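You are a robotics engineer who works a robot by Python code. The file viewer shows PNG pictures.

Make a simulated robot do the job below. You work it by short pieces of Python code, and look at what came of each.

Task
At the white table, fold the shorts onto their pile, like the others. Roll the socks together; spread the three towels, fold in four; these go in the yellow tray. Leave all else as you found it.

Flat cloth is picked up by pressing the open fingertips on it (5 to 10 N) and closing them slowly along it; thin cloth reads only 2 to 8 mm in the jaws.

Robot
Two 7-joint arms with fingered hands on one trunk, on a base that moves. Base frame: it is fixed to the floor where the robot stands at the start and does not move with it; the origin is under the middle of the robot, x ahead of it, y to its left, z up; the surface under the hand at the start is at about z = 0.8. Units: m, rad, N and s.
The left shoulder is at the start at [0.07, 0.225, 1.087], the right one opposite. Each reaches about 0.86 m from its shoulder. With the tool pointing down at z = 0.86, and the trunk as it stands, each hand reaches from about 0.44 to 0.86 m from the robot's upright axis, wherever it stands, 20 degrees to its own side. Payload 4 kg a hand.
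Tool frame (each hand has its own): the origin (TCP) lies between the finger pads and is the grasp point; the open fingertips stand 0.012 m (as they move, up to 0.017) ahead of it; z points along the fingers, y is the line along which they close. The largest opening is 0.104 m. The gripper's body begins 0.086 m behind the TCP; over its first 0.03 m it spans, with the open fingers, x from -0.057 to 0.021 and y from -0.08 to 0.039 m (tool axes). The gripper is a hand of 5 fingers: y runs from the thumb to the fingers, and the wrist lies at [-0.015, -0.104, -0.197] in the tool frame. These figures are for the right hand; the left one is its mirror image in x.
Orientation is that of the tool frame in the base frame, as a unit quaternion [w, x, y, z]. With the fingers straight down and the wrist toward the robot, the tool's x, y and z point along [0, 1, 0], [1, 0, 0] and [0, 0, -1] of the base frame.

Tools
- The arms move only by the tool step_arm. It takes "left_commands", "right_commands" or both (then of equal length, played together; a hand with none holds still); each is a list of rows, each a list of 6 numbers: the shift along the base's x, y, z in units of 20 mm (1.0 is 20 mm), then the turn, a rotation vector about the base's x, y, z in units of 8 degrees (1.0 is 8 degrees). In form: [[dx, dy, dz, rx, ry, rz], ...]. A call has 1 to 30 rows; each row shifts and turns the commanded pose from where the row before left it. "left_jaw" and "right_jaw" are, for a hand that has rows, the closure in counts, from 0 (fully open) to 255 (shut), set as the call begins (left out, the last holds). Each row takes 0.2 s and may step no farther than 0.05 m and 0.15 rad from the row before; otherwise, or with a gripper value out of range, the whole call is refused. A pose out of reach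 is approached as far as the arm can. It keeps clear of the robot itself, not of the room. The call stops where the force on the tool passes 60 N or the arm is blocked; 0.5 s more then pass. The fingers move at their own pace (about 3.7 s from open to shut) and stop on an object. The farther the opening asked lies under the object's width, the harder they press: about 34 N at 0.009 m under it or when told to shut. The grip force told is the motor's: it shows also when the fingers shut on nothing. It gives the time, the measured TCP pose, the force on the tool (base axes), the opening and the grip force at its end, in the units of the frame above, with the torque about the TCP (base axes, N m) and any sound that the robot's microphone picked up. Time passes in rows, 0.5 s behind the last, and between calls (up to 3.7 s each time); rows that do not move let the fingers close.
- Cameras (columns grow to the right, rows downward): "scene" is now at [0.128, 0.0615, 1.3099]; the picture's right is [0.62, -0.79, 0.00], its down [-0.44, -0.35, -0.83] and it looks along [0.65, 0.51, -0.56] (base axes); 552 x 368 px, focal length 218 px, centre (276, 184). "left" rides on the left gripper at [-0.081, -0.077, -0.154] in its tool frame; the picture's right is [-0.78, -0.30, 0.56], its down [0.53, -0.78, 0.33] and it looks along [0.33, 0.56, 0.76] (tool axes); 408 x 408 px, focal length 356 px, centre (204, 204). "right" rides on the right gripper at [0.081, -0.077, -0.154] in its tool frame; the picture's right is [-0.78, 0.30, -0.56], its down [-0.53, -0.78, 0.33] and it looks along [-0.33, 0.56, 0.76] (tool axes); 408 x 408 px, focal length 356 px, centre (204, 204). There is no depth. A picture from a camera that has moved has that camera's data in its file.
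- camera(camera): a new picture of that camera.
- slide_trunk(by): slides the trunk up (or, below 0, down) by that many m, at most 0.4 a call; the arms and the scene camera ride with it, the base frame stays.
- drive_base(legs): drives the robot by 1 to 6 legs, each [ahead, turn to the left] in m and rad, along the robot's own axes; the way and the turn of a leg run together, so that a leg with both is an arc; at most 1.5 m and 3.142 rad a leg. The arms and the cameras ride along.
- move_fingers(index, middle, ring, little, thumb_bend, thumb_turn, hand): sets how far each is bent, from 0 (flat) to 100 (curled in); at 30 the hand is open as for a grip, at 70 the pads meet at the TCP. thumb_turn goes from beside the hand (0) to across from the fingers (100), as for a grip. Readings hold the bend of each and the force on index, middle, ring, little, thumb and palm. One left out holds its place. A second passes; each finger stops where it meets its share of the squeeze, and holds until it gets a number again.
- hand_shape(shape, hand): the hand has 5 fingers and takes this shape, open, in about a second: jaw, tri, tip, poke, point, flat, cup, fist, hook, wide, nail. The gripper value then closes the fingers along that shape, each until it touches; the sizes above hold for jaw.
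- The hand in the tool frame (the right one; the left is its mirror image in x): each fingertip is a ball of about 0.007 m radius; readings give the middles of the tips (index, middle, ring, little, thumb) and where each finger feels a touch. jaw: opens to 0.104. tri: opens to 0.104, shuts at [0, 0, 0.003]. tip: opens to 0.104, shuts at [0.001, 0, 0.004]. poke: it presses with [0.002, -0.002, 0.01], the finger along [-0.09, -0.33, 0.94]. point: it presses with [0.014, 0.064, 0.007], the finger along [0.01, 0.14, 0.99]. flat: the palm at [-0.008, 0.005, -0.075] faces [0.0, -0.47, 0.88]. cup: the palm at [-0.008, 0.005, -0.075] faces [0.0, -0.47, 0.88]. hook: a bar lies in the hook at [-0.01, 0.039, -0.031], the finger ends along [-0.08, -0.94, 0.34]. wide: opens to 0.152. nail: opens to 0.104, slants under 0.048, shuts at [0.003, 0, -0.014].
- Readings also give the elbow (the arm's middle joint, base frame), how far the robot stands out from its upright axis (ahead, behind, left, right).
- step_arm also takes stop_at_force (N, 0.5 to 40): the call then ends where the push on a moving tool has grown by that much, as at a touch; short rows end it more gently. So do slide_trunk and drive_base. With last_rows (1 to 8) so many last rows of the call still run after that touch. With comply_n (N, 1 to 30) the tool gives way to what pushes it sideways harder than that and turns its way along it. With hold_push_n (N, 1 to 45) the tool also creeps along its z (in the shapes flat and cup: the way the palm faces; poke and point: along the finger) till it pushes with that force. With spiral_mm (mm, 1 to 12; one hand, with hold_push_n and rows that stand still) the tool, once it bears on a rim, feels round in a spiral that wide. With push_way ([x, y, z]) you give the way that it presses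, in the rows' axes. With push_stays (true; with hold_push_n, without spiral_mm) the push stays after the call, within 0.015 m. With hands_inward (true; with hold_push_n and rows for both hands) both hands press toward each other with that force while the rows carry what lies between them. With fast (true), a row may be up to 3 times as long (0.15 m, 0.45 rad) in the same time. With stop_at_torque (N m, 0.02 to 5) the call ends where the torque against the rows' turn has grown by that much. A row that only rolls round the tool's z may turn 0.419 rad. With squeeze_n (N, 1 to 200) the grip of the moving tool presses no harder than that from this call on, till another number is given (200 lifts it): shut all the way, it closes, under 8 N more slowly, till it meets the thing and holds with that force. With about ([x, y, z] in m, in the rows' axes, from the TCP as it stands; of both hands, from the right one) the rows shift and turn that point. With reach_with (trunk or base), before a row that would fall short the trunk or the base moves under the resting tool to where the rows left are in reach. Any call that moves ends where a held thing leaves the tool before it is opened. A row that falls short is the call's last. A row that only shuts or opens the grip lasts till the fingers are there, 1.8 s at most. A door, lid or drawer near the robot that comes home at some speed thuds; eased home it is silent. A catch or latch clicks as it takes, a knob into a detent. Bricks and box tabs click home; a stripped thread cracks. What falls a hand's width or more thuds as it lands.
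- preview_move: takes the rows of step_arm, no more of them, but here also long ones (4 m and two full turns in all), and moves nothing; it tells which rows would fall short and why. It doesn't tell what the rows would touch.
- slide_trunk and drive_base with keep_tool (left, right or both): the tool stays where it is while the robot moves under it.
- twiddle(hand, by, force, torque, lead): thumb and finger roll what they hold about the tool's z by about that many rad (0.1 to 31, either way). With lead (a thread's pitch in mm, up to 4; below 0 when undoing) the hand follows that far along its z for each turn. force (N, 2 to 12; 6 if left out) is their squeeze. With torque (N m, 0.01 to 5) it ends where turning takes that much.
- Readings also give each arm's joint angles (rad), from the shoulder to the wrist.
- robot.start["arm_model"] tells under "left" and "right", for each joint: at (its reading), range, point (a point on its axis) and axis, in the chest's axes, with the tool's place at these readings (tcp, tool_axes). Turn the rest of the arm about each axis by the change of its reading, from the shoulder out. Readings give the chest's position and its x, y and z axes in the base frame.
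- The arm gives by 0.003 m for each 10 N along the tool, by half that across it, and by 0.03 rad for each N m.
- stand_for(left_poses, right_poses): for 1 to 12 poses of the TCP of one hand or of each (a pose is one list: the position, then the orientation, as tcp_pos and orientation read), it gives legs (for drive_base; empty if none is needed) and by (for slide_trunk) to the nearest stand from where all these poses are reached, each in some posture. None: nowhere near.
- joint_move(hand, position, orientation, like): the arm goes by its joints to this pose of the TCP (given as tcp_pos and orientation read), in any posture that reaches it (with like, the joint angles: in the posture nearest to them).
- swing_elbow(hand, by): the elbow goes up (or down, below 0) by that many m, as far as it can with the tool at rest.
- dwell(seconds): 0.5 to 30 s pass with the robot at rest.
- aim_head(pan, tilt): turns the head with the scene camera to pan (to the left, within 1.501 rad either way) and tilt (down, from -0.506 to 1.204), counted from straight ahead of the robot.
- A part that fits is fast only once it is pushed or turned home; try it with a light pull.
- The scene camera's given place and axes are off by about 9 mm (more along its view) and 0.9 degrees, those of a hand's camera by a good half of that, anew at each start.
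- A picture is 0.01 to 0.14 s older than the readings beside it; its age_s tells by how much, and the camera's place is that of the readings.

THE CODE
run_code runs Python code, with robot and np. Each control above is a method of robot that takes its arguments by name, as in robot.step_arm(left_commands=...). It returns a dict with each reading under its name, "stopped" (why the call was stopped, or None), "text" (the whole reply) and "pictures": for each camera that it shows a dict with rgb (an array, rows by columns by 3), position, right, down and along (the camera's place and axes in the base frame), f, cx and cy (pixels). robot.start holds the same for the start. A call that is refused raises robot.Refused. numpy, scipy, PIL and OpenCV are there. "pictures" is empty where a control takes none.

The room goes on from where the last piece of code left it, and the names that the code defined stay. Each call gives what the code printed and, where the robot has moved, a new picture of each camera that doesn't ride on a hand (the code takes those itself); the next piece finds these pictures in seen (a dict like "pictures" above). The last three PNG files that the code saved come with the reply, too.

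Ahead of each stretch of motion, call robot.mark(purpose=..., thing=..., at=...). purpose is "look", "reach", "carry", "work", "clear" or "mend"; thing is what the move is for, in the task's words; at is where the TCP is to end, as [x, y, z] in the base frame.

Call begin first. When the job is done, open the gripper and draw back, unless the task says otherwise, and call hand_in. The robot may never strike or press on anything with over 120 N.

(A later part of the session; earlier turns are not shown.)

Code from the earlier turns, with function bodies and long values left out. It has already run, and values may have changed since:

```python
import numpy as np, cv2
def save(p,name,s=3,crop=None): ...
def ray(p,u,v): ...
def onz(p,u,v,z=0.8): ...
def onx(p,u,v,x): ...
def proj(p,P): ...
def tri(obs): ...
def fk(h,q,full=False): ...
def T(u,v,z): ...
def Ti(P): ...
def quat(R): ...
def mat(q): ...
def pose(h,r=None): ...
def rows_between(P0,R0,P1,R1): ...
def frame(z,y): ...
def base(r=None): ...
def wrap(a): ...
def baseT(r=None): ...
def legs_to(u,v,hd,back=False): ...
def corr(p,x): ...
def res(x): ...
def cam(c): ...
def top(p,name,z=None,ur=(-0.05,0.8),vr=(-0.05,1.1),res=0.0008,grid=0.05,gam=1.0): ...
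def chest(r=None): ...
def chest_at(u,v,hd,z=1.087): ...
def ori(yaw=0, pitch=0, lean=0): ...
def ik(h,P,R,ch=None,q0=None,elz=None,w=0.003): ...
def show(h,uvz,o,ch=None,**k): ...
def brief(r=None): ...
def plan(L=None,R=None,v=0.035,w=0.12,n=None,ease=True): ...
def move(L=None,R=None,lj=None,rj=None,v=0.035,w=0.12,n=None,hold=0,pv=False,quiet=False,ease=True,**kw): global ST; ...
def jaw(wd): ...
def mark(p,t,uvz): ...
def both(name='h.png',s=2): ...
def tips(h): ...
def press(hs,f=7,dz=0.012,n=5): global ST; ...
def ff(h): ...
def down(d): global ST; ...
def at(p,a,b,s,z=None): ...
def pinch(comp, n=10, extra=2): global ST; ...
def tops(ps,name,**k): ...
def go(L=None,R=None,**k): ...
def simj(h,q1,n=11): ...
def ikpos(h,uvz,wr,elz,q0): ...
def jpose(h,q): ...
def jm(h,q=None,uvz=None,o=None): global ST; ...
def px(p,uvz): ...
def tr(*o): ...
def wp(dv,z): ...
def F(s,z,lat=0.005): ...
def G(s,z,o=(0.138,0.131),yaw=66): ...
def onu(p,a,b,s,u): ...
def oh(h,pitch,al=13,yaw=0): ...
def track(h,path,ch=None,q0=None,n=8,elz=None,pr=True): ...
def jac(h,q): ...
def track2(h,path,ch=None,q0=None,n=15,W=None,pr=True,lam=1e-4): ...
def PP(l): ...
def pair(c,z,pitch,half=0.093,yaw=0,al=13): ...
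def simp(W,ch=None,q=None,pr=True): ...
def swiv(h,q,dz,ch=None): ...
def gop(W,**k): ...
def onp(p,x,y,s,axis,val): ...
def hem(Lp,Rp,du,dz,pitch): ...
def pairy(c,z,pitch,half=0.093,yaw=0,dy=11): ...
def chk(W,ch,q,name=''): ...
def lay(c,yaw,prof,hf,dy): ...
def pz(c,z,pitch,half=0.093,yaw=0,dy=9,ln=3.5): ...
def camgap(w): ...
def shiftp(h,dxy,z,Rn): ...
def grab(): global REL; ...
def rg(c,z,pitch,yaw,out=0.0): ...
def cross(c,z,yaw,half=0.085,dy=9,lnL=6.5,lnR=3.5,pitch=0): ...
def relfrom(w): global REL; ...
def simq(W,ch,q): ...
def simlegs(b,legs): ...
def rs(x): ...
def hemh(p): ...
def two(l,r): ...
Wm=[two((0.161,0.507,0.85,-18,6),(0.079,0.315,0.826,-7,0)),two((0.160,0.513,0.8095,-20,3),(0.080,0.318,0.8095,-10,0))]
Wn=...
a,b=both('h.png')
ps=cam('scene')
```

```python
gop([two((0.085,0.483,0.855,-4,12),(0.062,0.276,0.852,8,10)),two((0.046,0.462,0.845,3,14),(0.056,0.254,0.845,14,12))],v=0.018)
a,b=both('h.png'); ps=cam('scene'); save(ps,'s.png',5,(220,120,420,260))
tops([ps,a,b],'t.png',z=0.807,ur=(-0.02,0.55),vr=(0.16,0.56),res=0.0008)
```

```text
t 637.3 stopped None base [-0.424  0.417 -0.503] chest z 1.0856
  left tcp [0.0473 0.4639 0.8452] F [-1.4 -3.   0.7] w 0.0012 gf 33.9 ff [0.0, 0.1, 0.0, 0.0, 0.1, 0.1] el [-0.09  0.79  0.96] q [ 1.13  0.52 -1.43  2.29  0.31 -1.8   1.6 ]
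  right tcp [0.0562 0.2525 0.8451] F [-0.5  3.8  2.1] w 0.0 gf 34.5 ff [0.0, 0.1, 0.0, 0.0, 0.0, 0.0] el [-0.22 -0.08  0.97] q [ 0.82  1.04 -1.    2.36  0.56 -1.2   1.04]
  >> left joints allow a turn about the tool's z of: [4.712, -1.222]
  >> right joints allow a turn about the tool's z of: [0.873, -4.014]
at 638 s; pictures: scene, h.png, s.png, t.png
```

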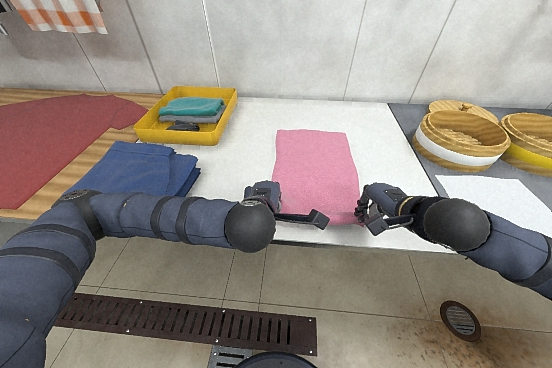

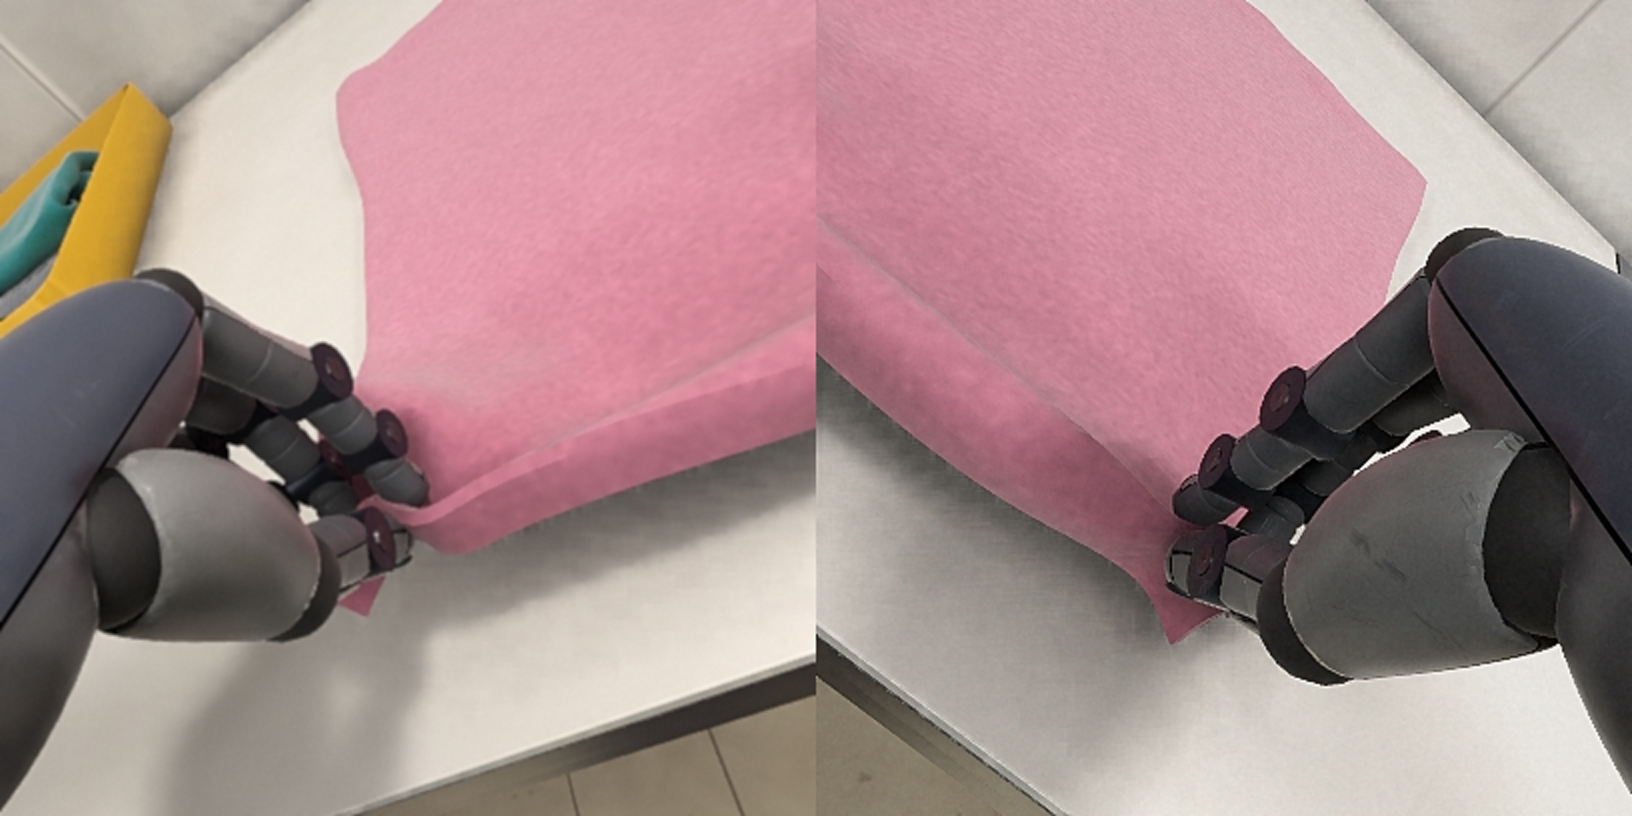

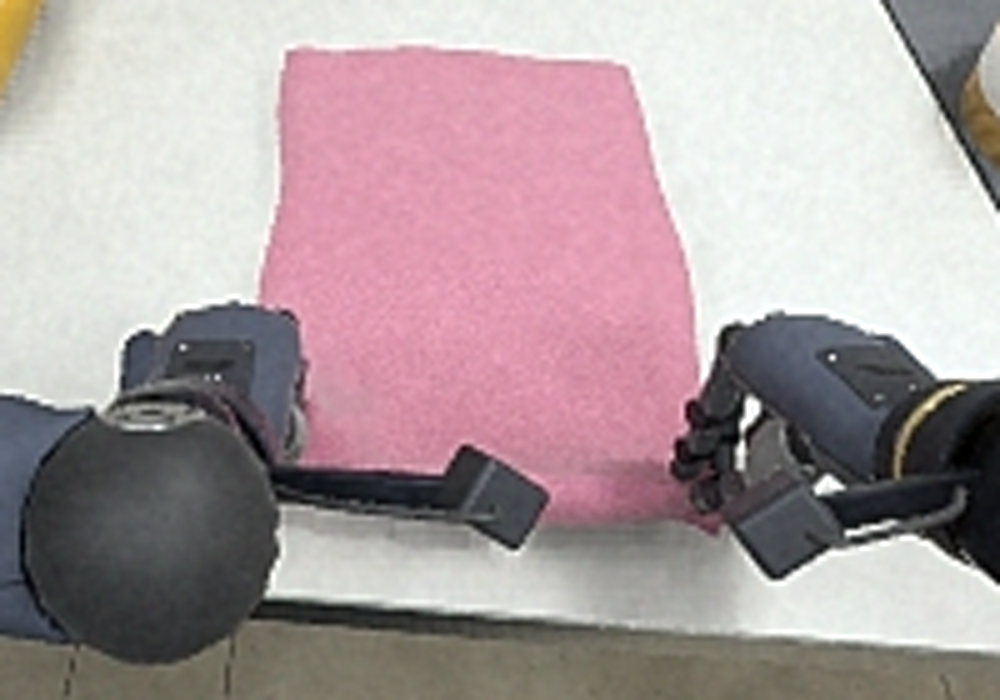

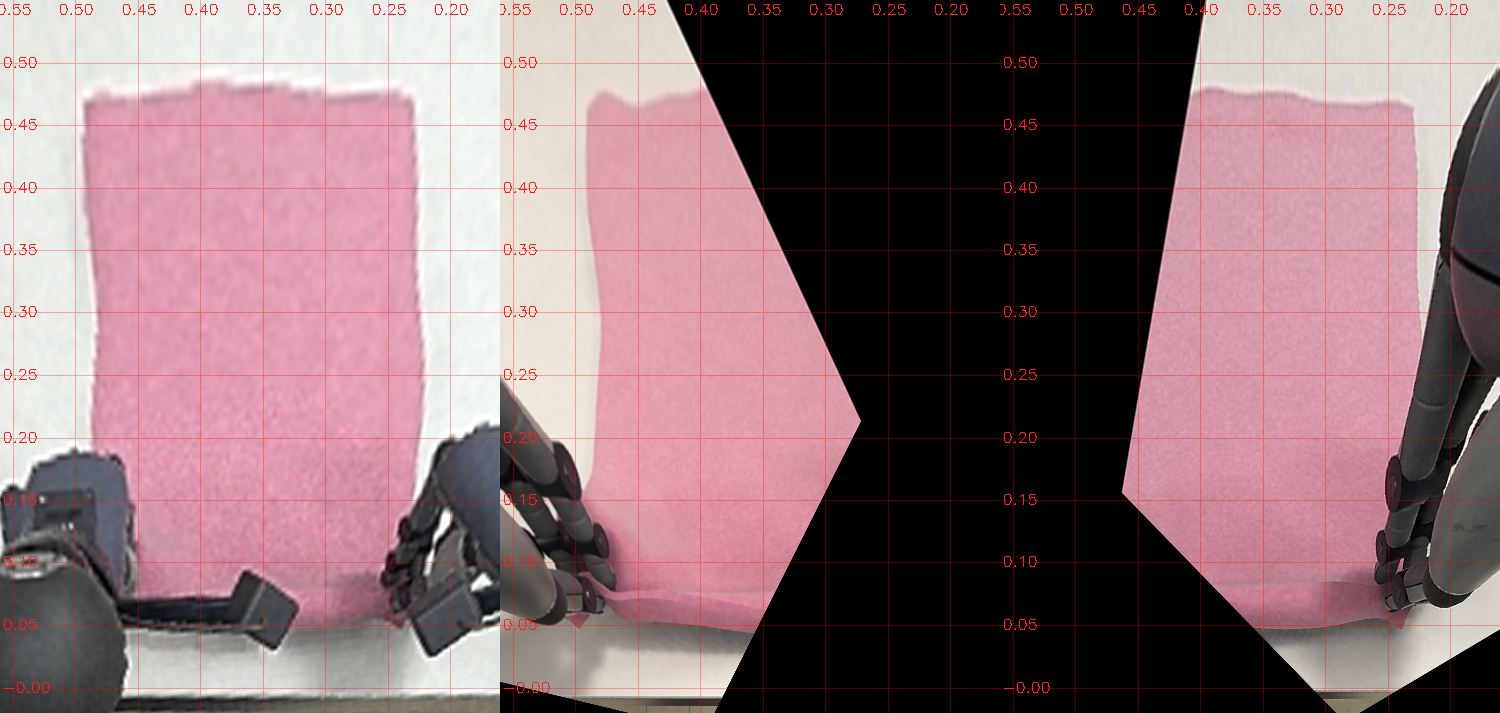

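```python
gop([two((0.049,0.462,0.822,3,12),(0.060,0.254,0.822,14,10))],v=0.012,quiet=True)
mark('clear','pink towel',(0.06,0.355,0.87))
gop([two((0.050,0.462,0.825,3,10),(0.061,0.254,0.825,14,8))],lj=jaw(0.042),rj=jaw(0.042),n=6,quiet=True)
gop([two((0.062,0.461,0.865,0,10),(0.070,0.254,0.865,12,8))],v=0.02)
a,b=both('h.png'); ps=cam('scene'); save(ps,'s.png',5,(220,120,420,260))
tops([ps,a,b],'t.png',z=0.807,ur=(-0.02,0.55),vr=(0.16,0.56),res=0.0008)
```

```text
t 642.8 stopped None base [-0.424  0.417 -0.503] chest z 1.0865
  left tcp [0.0621 0.4608 0.8654] F [-1.  -0.6  0.4] w 0.0412 gf 0.1 ff [0.0, 0.0, 0.0, 0.0, 0.0, 0.0] el [-0.08  0.79  0.98] q [ 1.18  0.53 -1.34  2.23  0.48 -1.73  1.5 ]
  right tcp [0.07   0.2534 0.8649] F [-0.9  0.4  1.5] w 0.044 gf 0.1 ff [0.1, 0.0, 0.0, 0.0, 0.1, 0.0] el [-0.19 -0.07  0.97] q [ 0.92  0.97 -0.97  2.29  0.71 -1.32  0.99]
  >> left joints allow a turn about the tool's z of: [4.363, -1.396]
  >> right joints allow a turn about the tool's z of: [1.92, -3.84]
at 643 s; pictures: scene, h.png, s.png, t.png
```

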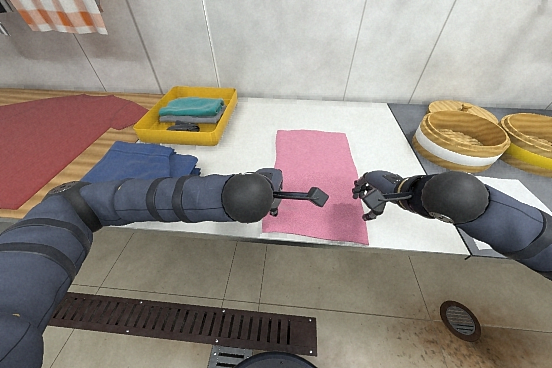

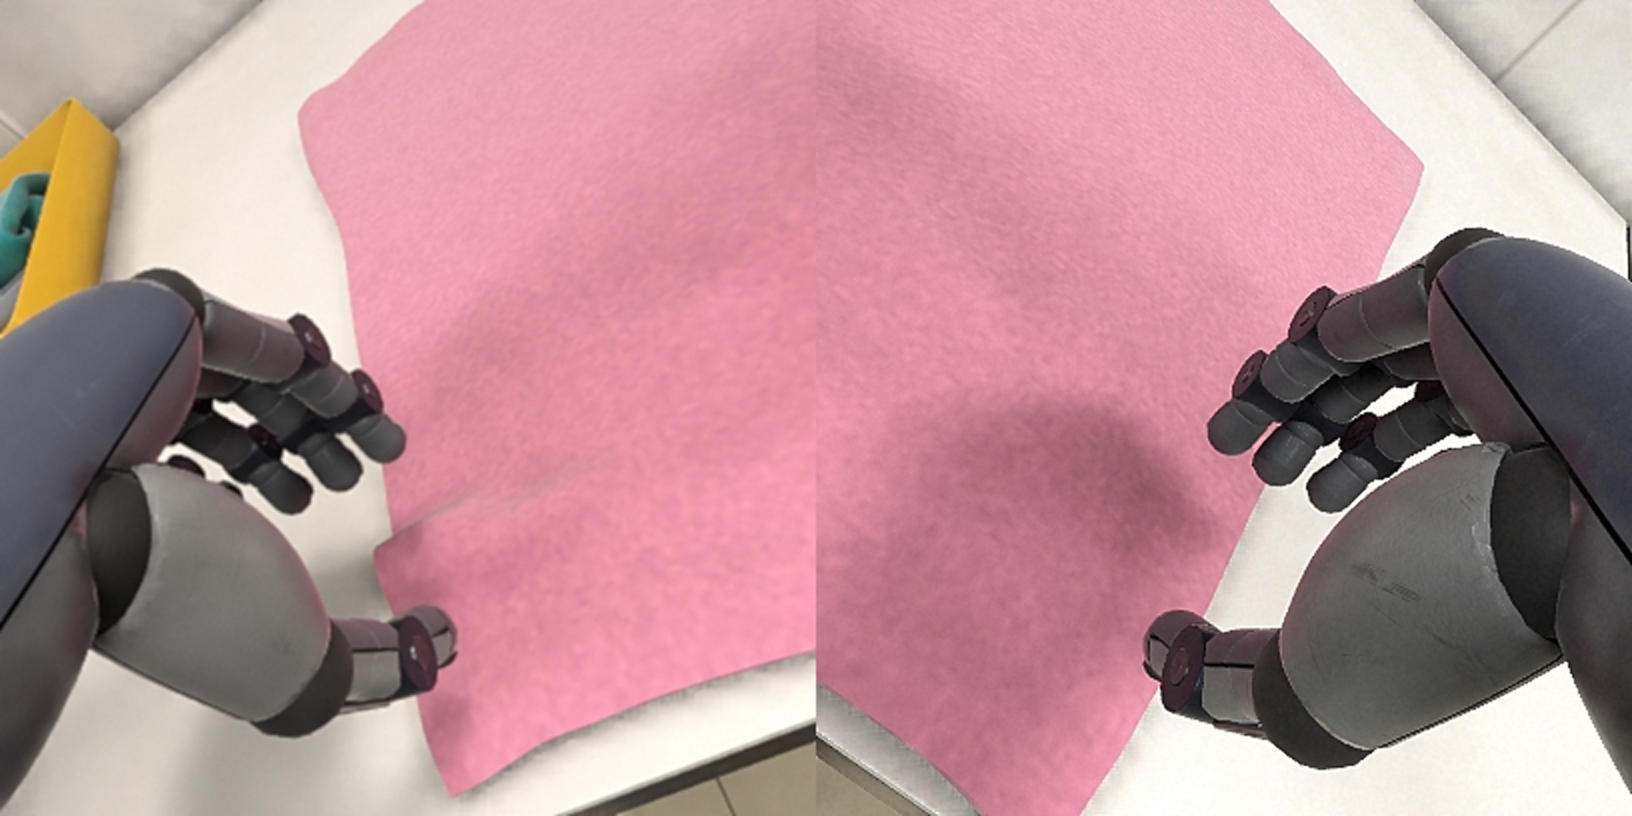

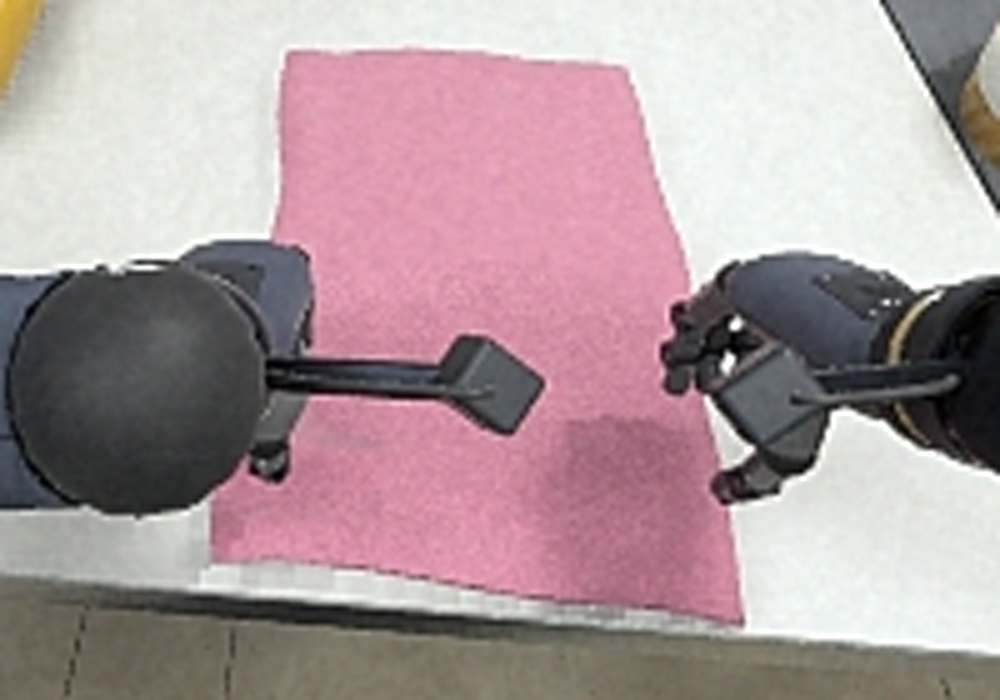

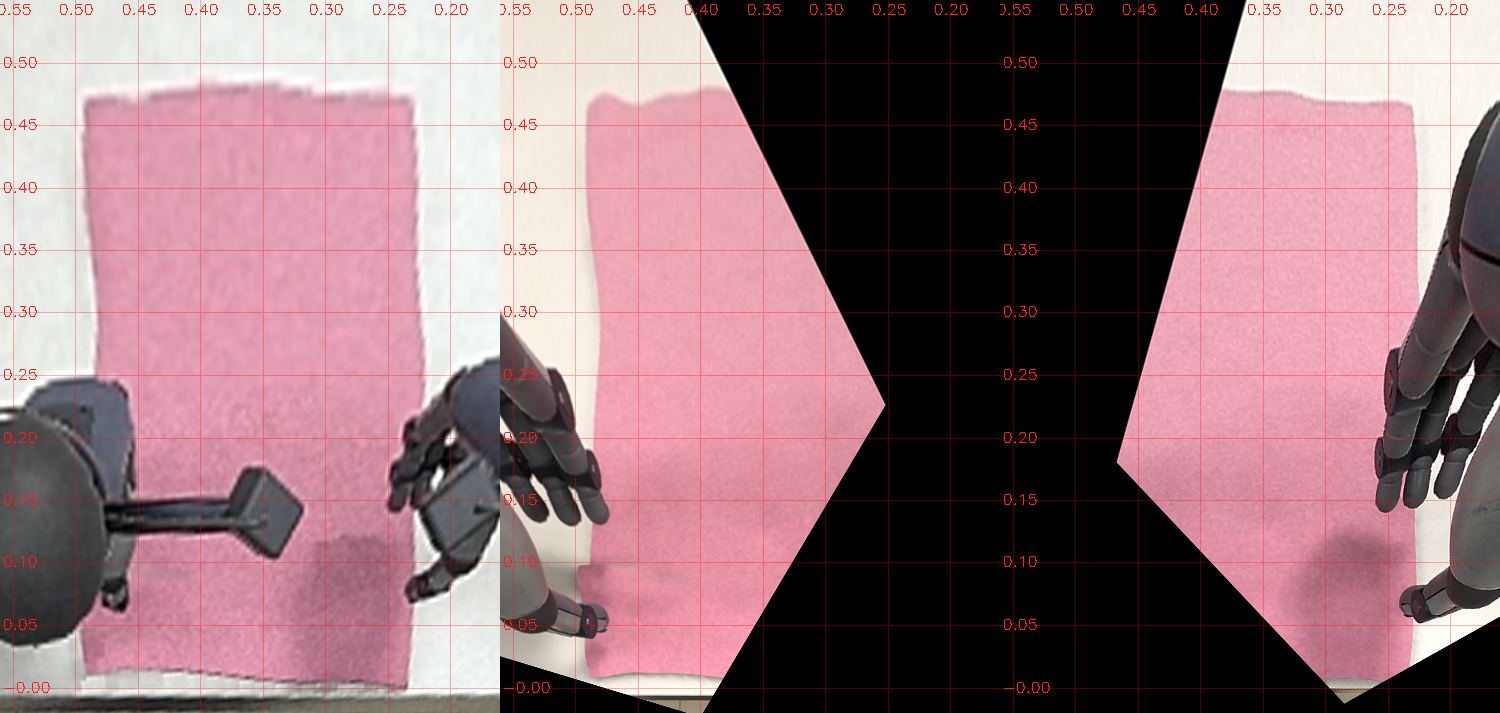

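```python
c=(0.239,0.352)
W=[pz((0.17,0.354),0.862,5,0.102,0,2,3),pz(c,0.826,0,0.101,0,3.5,3)]
print([camgap(w) for w in W])
mark('reach','pink towel',(c[0],c[1],0.809))
gop(W,lj=jaw(0.042),rj=jaw(0.042),quiet=True)
a,b=both('h.png')
tops([cam('scene'),a,b],'t.png',z=0.807,ur=(-0.02,0.55),vr=(0.16,0.56),res=0.0008)
gop([pz(c,0.809,0,0.101,0,3.5,3)],v=0.012)
print(tips('left')); print(tips('right'))
```

```text
[np.float64(0.06380474361356693), np.float64(0.06601464746387452)]
t 645.6 stopped None base [-0.424  0.417 -0.445] chest z 1.0875
  left tcp [0.239  0.4532 0.8144] F [-0.1  0.1  9.8] w 0.0418 gf 0.0 ff [0.1, 0.1, 0.1, 0.0, 0.0, 0.1] el [-0.05  0.74  0.99] q [ 1.24  0.35 -1.3   1.4   0.72 -1.25  1.02]
  right tcp [0.2386 0.2516 0.8142] F [-2.7  0.3  9.3] w 0.0394 gf 5.7 ff [0.0, 0.1, 0.0, 0.0, 0.0, 0.1] el [-0.11  0.02  0.96] q [ 1.07  0.6  -1.03  1.52  0.74 -1.23  0.76]
  >> left joints allow a turn about the tool's z of: [1.571, -1.396]
  >> right joints allow a turn about the tool's z of: [1.92, -1.571]
[[0.26607256 0.44499402 0.81057304]
 [0.26810989 0.46211525 0.81036668]
 [0.27030248 0.47887062 0.81288465]
 [0.27194675 0.4945907  0.82546978]
 [0.21035693 0.45484041 0.8112568 ]]
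[[0.26449604 0.25928832 0.81144209]
 [0.26604301 0.24234599 0.81102475]
 [0.26428851 0.22490597 0.81265497]
 [0.26692029 0.20938195 0.82414316]
 [0.21501835 0.25030677 0.8111248 ]]
at 646 s; pictures: scene, h.png, t.png
```

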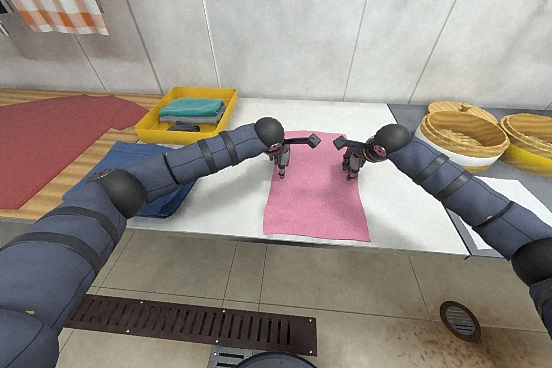

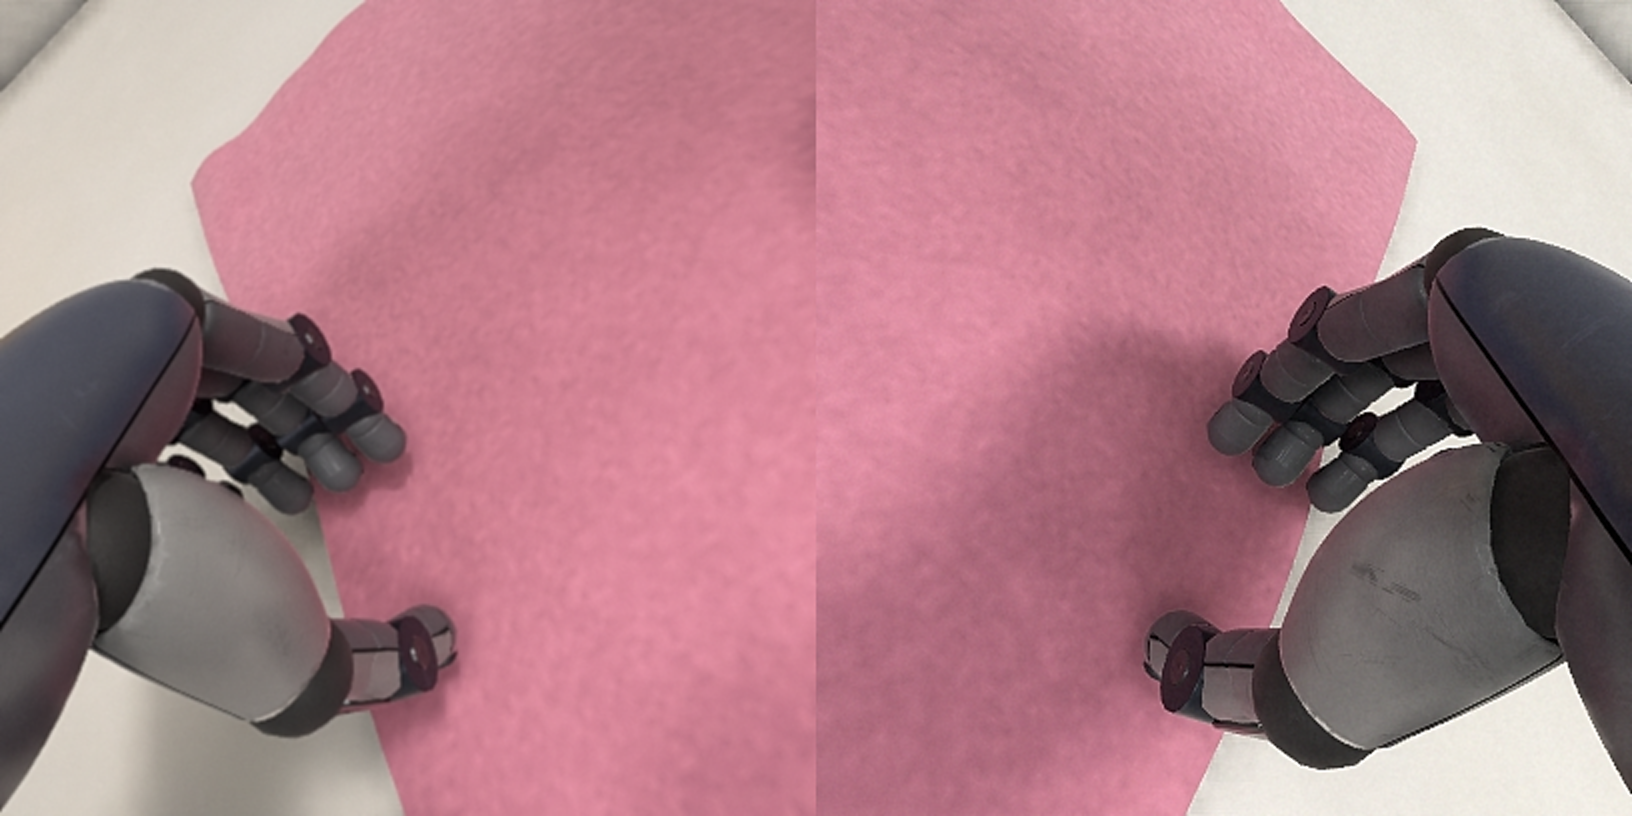

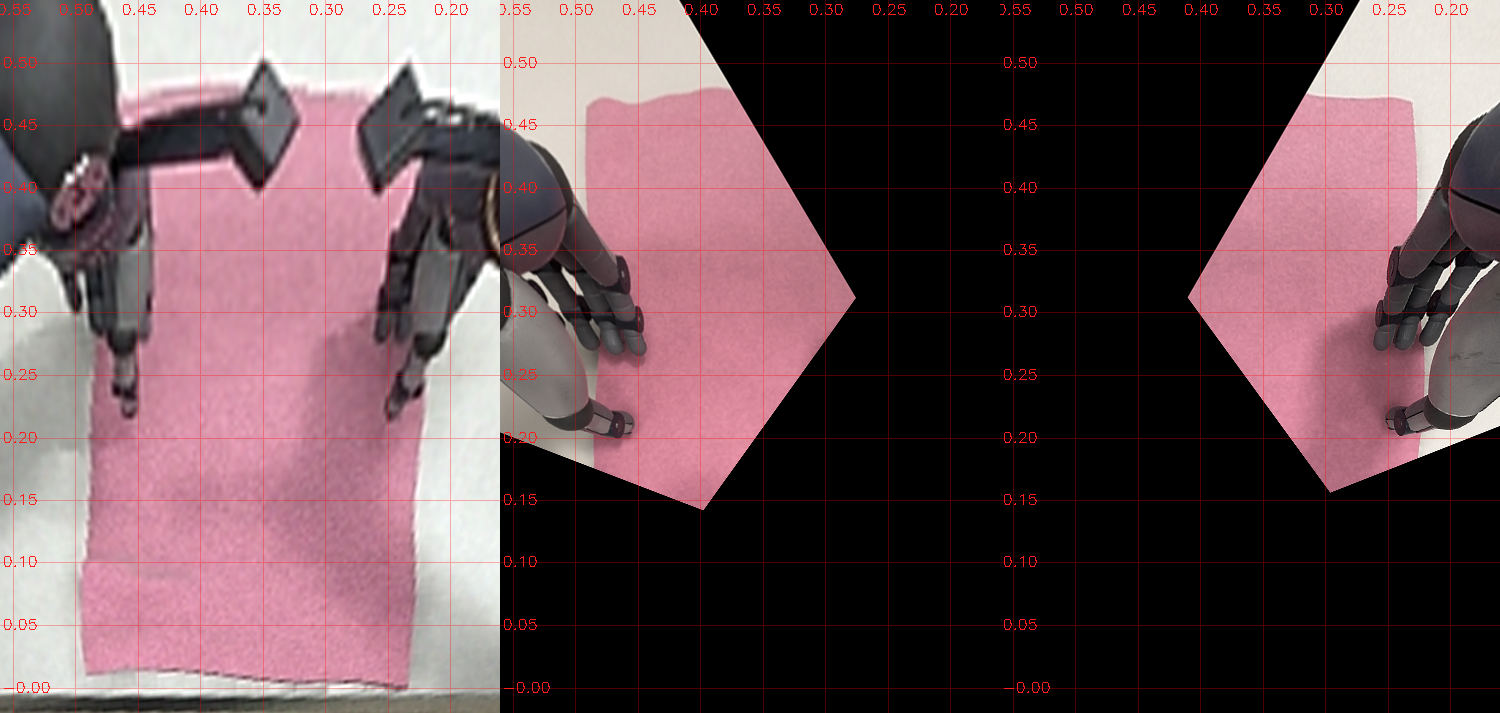

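```python
pinch({'left':0,'right':0},n=8,extra=1)
a,b=both('h.png')
c,yw=grab()
phi=11; S=np.array([0.388,0.338]); e=np.array([np.cos(np.radians(phi)),np.sin(np.radians(phi))])
WL=[rg(c,0.92,8,yw), rg(c*0.7+S*0.3,1.055,28,5), rg(S,1.066,44,phi)]
WD=[rg(S-s*e,z,p,phi) for s,z,p in [(0.017,1.042,45),(0.063,0.997,46),(0.152,0.908,48),(0.207,0.855,50),(0.237,0.827,50)]]
q=simp(WL+WD[1:])
```

```text
t 649.9 stopped None base [-0.424  0.417 -0.503] chest z 1.0873
  left tcp [0.2384 0.4523 0.8142] F [-2.3 -1.9  8.5] w 0.0 gf 33.8 ff [0.0, 0.1, 0.0, 0.2, 0.0, 0.0] el [-0.05  0.73  0.99] q [ 1.25  0.34 -1.31  1.4   0.72 -1.25  1.02]
  right tcp [0.2381 0.252  0.8147] F [-2.   1.1 10.3] w 0.0037 gf 33.7 ff [0.1, 0.1, 0.0, 0.0, 0.0, 0.0] el [-0.11  0.02  0.96] q [ 1.07  0.6  -1.03  1.52  0.74 -1.23  0.76]
  >> left joints allow a turn about the tool's z of: [1.571, -1.396]
  >> right joints allow a turn about the tool's z of: [1.92, -1.571]
centre [0.238 0.352 0.814] yaw -0.1 span 0.200
left [0.24 0.45 0.92] q [ 1.38  0.38 -1.25  1.55  0.71 -1.37  1.06] err 0.000 el [-0.04  0.75  1.03] wr [0.11 0.48 1.1 ] minel 0.99
left [0.27 0.45 1.06] q [ 1.54  0.34 -1.24  1.56  0.49 -1.41  1.15] err 0.000 el [-0.03  0.73  1.08] wr [0.09 0.46 1.18] minel 0.99
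left [0.37 0.44 1.07] q [ 1.54  0.16 -1.34  1.2   0.13 -1.18  1.29] err 0.000 el [-0.02  0.68  1.08] wr [0.16 0.43 1.13] minel 0.99
left [0.31 0.42 1.  ] q [ 1.4   0.24 -1.42  1.49 -0.04 -1.36  1.44] err 0.000 el [-0.03  0.7   1.03] wr [0.09 0.41 1.06] minel 0.99
left [0.22 0.41 0.91] q [ 1.23  0.25 -1.56  1.72 -0.26 -1.59  1.59] err 0.000 el [-0.04  0.7   0.98] wr [0.   0.4  0.96] minel 0.98
left [0.17 0.4  0.86] q [ 1.12  0.22 -1.68  1.78 -0.42 -1.72  1.66] err 0.000 el [-0.06  0.69  0.94] wr [-0.05  0.39  0.9 ] minel 0.94
left [0.14 0.39 0.83] q [ 1.06  0.2  -1.73  1.79 -0.48 -1.79  1.69] err 0.000 el [-0.07  0.69  0.92] wr [-0.08  0.38  0.87] minel 0.92
right [0.24 0.25 0.92] q [ 1.19  0.64 -0.97  1.67  0.74 -1.34  0.8 ] err 0.000 el [-0.09  0.01  0.99] wr [0.11 0.22 1.1 ] minel 0.96
right [0.29 0.25 1.06] q [ 1.32  0.63 -0.9   1.62  0.68 -1.15  0.67] err 0.000 el [-0.08  0.01  1.03] wr [0.11 0.2  1.18] minel 0.96
right [0.41 0.24 1.07] q [ 1.33  0.5  -0.91  1.15  0.72 -0.57  0.37] err 0.000 el [-0.06  0.05  1.03] wr [0.21 0.17 1.13] minel 0.96
right [0.35 0.23 1.  ] q [ 1.04  0.65 -0.8   1.5   0.45 -0.57  0.59] err 0.000 el [-0.11  0.    0.96] wr [0.14 0.16 1.06] minel 0.96
right [0.26 0.21 0.91] q [ 0.59  0.75 -0.61  1.81  0.14 -0.5   0.77] err 0.000 el [-0.2  -0.03  0.89] wr [0.05 0.14 0.96] minel 0.89
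right [0.2  0.2  0.86] q [ 0.27  0.73 -0.43  1.92 -0.07 -0.38  0.83] err 0.000 el [-0.27 -0.02  0.85] wr [-0.    0.13  0.9 ] minel 0.85
right [0.17 0.19 0.83] q [ 0.11  0.71 -0.35  1.96 -0.15 -0.32  0.84] err 0.000 el [-0.31 -0.02  0.84] wr [-0.03  0.12  0.87] minel 0.84
at 650 s; pictures: scene, h.png
```

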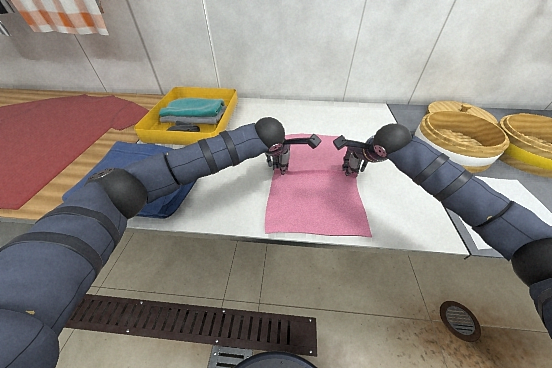

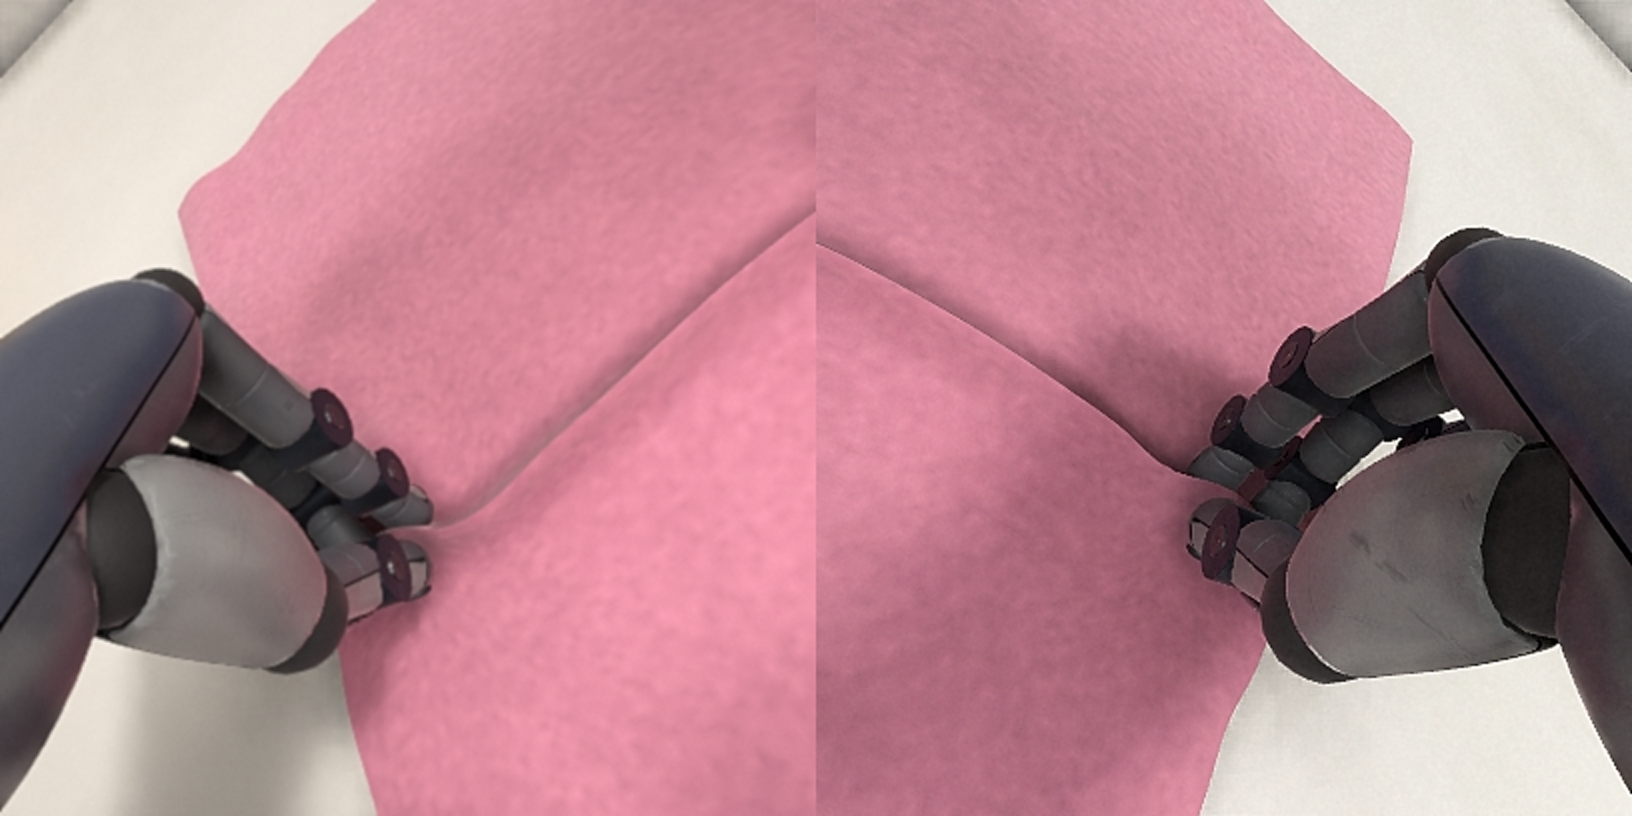

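```python
mark('work','pink towel',(S[0],S[1],1.065))
gop(WL,hold=2)
ps=cam('scene'); save(ps,'s.png',5,(240,20,420,180)); a,b=both('h.png')
```

```text
t 653.8 stopped None base [-0.424  0.417 -0.503] chest z 1.087
  left tcp [0.3696 0.437  1.0601] F [-1.  -0.3  0.4] w 0.0 gf 33.9 ff [0.0, 0.1, 0.0, 0.1, 0.0, 0.1] el [-0.03  0.68  1.08] q [ 1.52  0.17 -1.33  1.2   0.12 -1.18  1.28]
  right tcp [0.4076 0.2395 1.0609] F [0.5 3.2 3.1] w 0.0022 gf 34.1 ff [0.1, 0.0, 0.0, 0.0, 0.1, 0.1] el [-0.07  0.05  1.02] q [ 1.33  0.5  -0.91  1.16  0.72 -0.57  0.38]
  >> left joints allow a turn about the tool's z of: [1.047, -1.047]
  >> right joints allow a turn about the tool's z of: [1.92, -0.175]
at 655 s; pictures: scene, s.png, h.png
```

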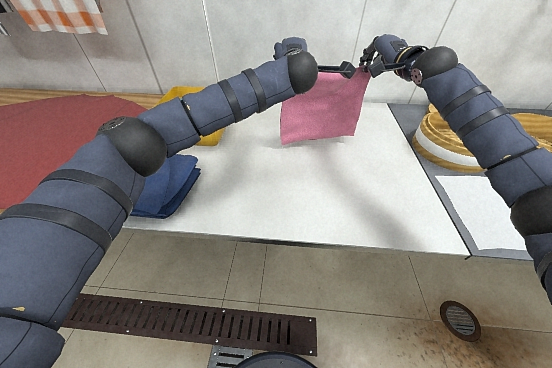

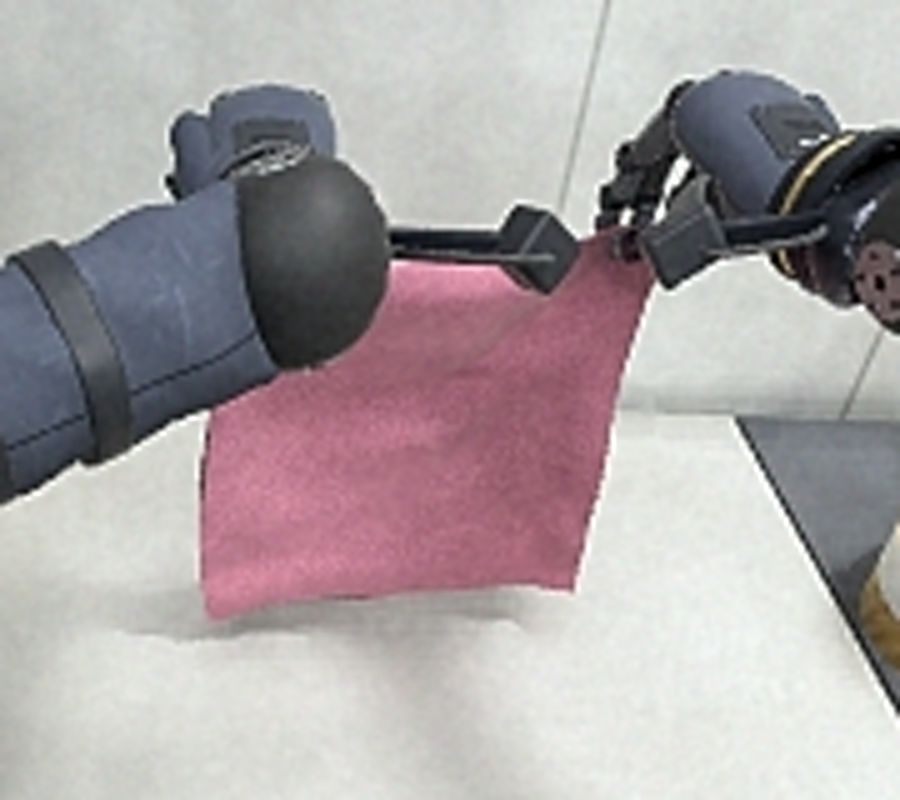

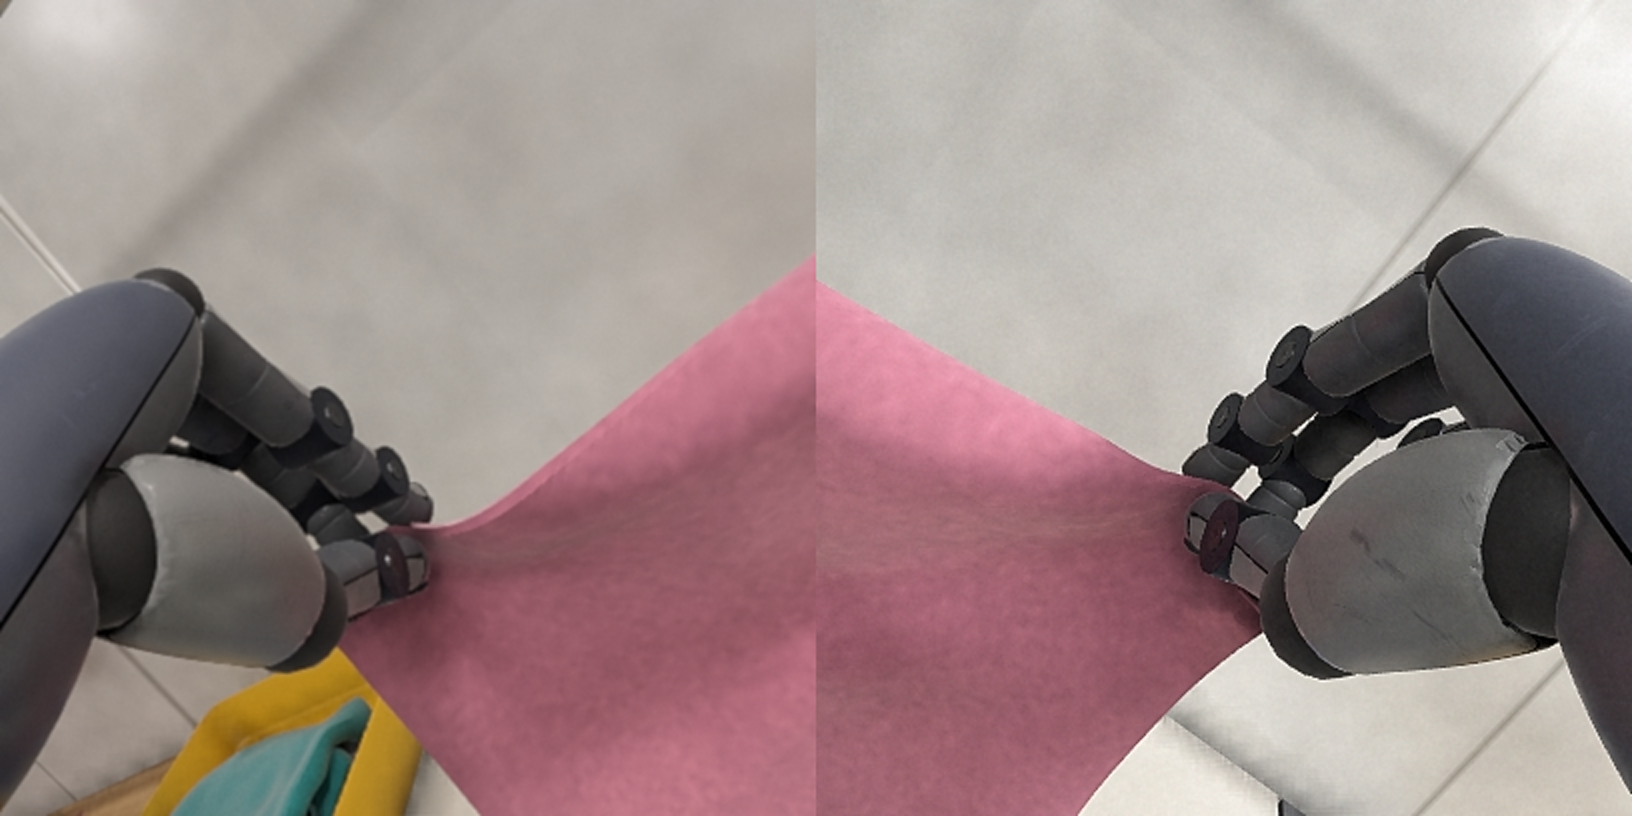

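```python
E=S-0.237*e
mark('work','pink towel',(E[0],E[1],0.827))
gop(WD,v=0.025)
mark('clear','pink towel',(0.17,0.315,0.94))
gop([rg(S-0.240*e,0.835,50,phi)],lj=jaw(0.035),rj=jaw(0.035),n=5,quiet=True)
gop([rg(S-s*e,z,p,phi) for s,z,p in [(0.270,0.841,50),(0.264,0.872,46)]])
ps=cam('scene'); save(ps,'s.png',5,(240,100,440,260)); a,b=both('h.png')
```

```text
t 660.0 stopped None base [-0.424  0.417 -0.503] chest z 1.0861
  left tcp [0.1356 0.3912 0.8269] F [-0.8 -0.2  0.5] w 0.0 gf 34.6 ff [0.1, 0.0, 0.0, 0.1, 0.0, 0.0] el [-0.07  0.69  0.92] q [ 1.06  0.2  -1.74  1.8  -0.48 -1.8   1.69]
  right tcp [0.1748 0.1937 0.827 ] F [0.2 2.2 2.6] w 0.0022 gf 33.9 ff [0.0, 0.0, 0.0, 0.0, 0.0, 0.1] el [-0.31 -0.02  0.83] q [ 0.1   0.71 -0.34  1.96 -0.16 -0.32  0.84]
  >> left joints allow a turn about the tool's z of: [2.269, -1.047]
  >> right joints allow a turn about the tool's z of: [1.047, -5.061]
t 662.5 stopped None base [-0.424  0.417 -0.503] chest z 1.0866
  left tcp [0.1099 0.3865 0.872 ] F [-1.1 -0.8  1.6] w 0.0347 gf 0.2 ff [0.0, 0.0, 0.0, 0.0, 0.0, 0.0] el [-0.08  0.68  0.91] q [ 1.    0.19 -1.56  1.96 -0.48 -1.86  1.47]
  right tcp [0.1469 0.1888 0.8724] F [0.4 0.2 2.7] w 0.0363 gf 0.1 ff [0.1, 0.0, 0.1, 0.0, 0.0, 0.0] el [-0.31 -0.06  0.88] q [ 0.13  0.9  -0.35  2.15  0.02 -0.51  0.87]
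  >> left joints allow a turn about the tool's z of: [4.014, -0.873]
  >> right joints allow a turn about the tool's z of: [1.571, -0.524]
at 662 s; pictures: scene, s.png, h.png
```

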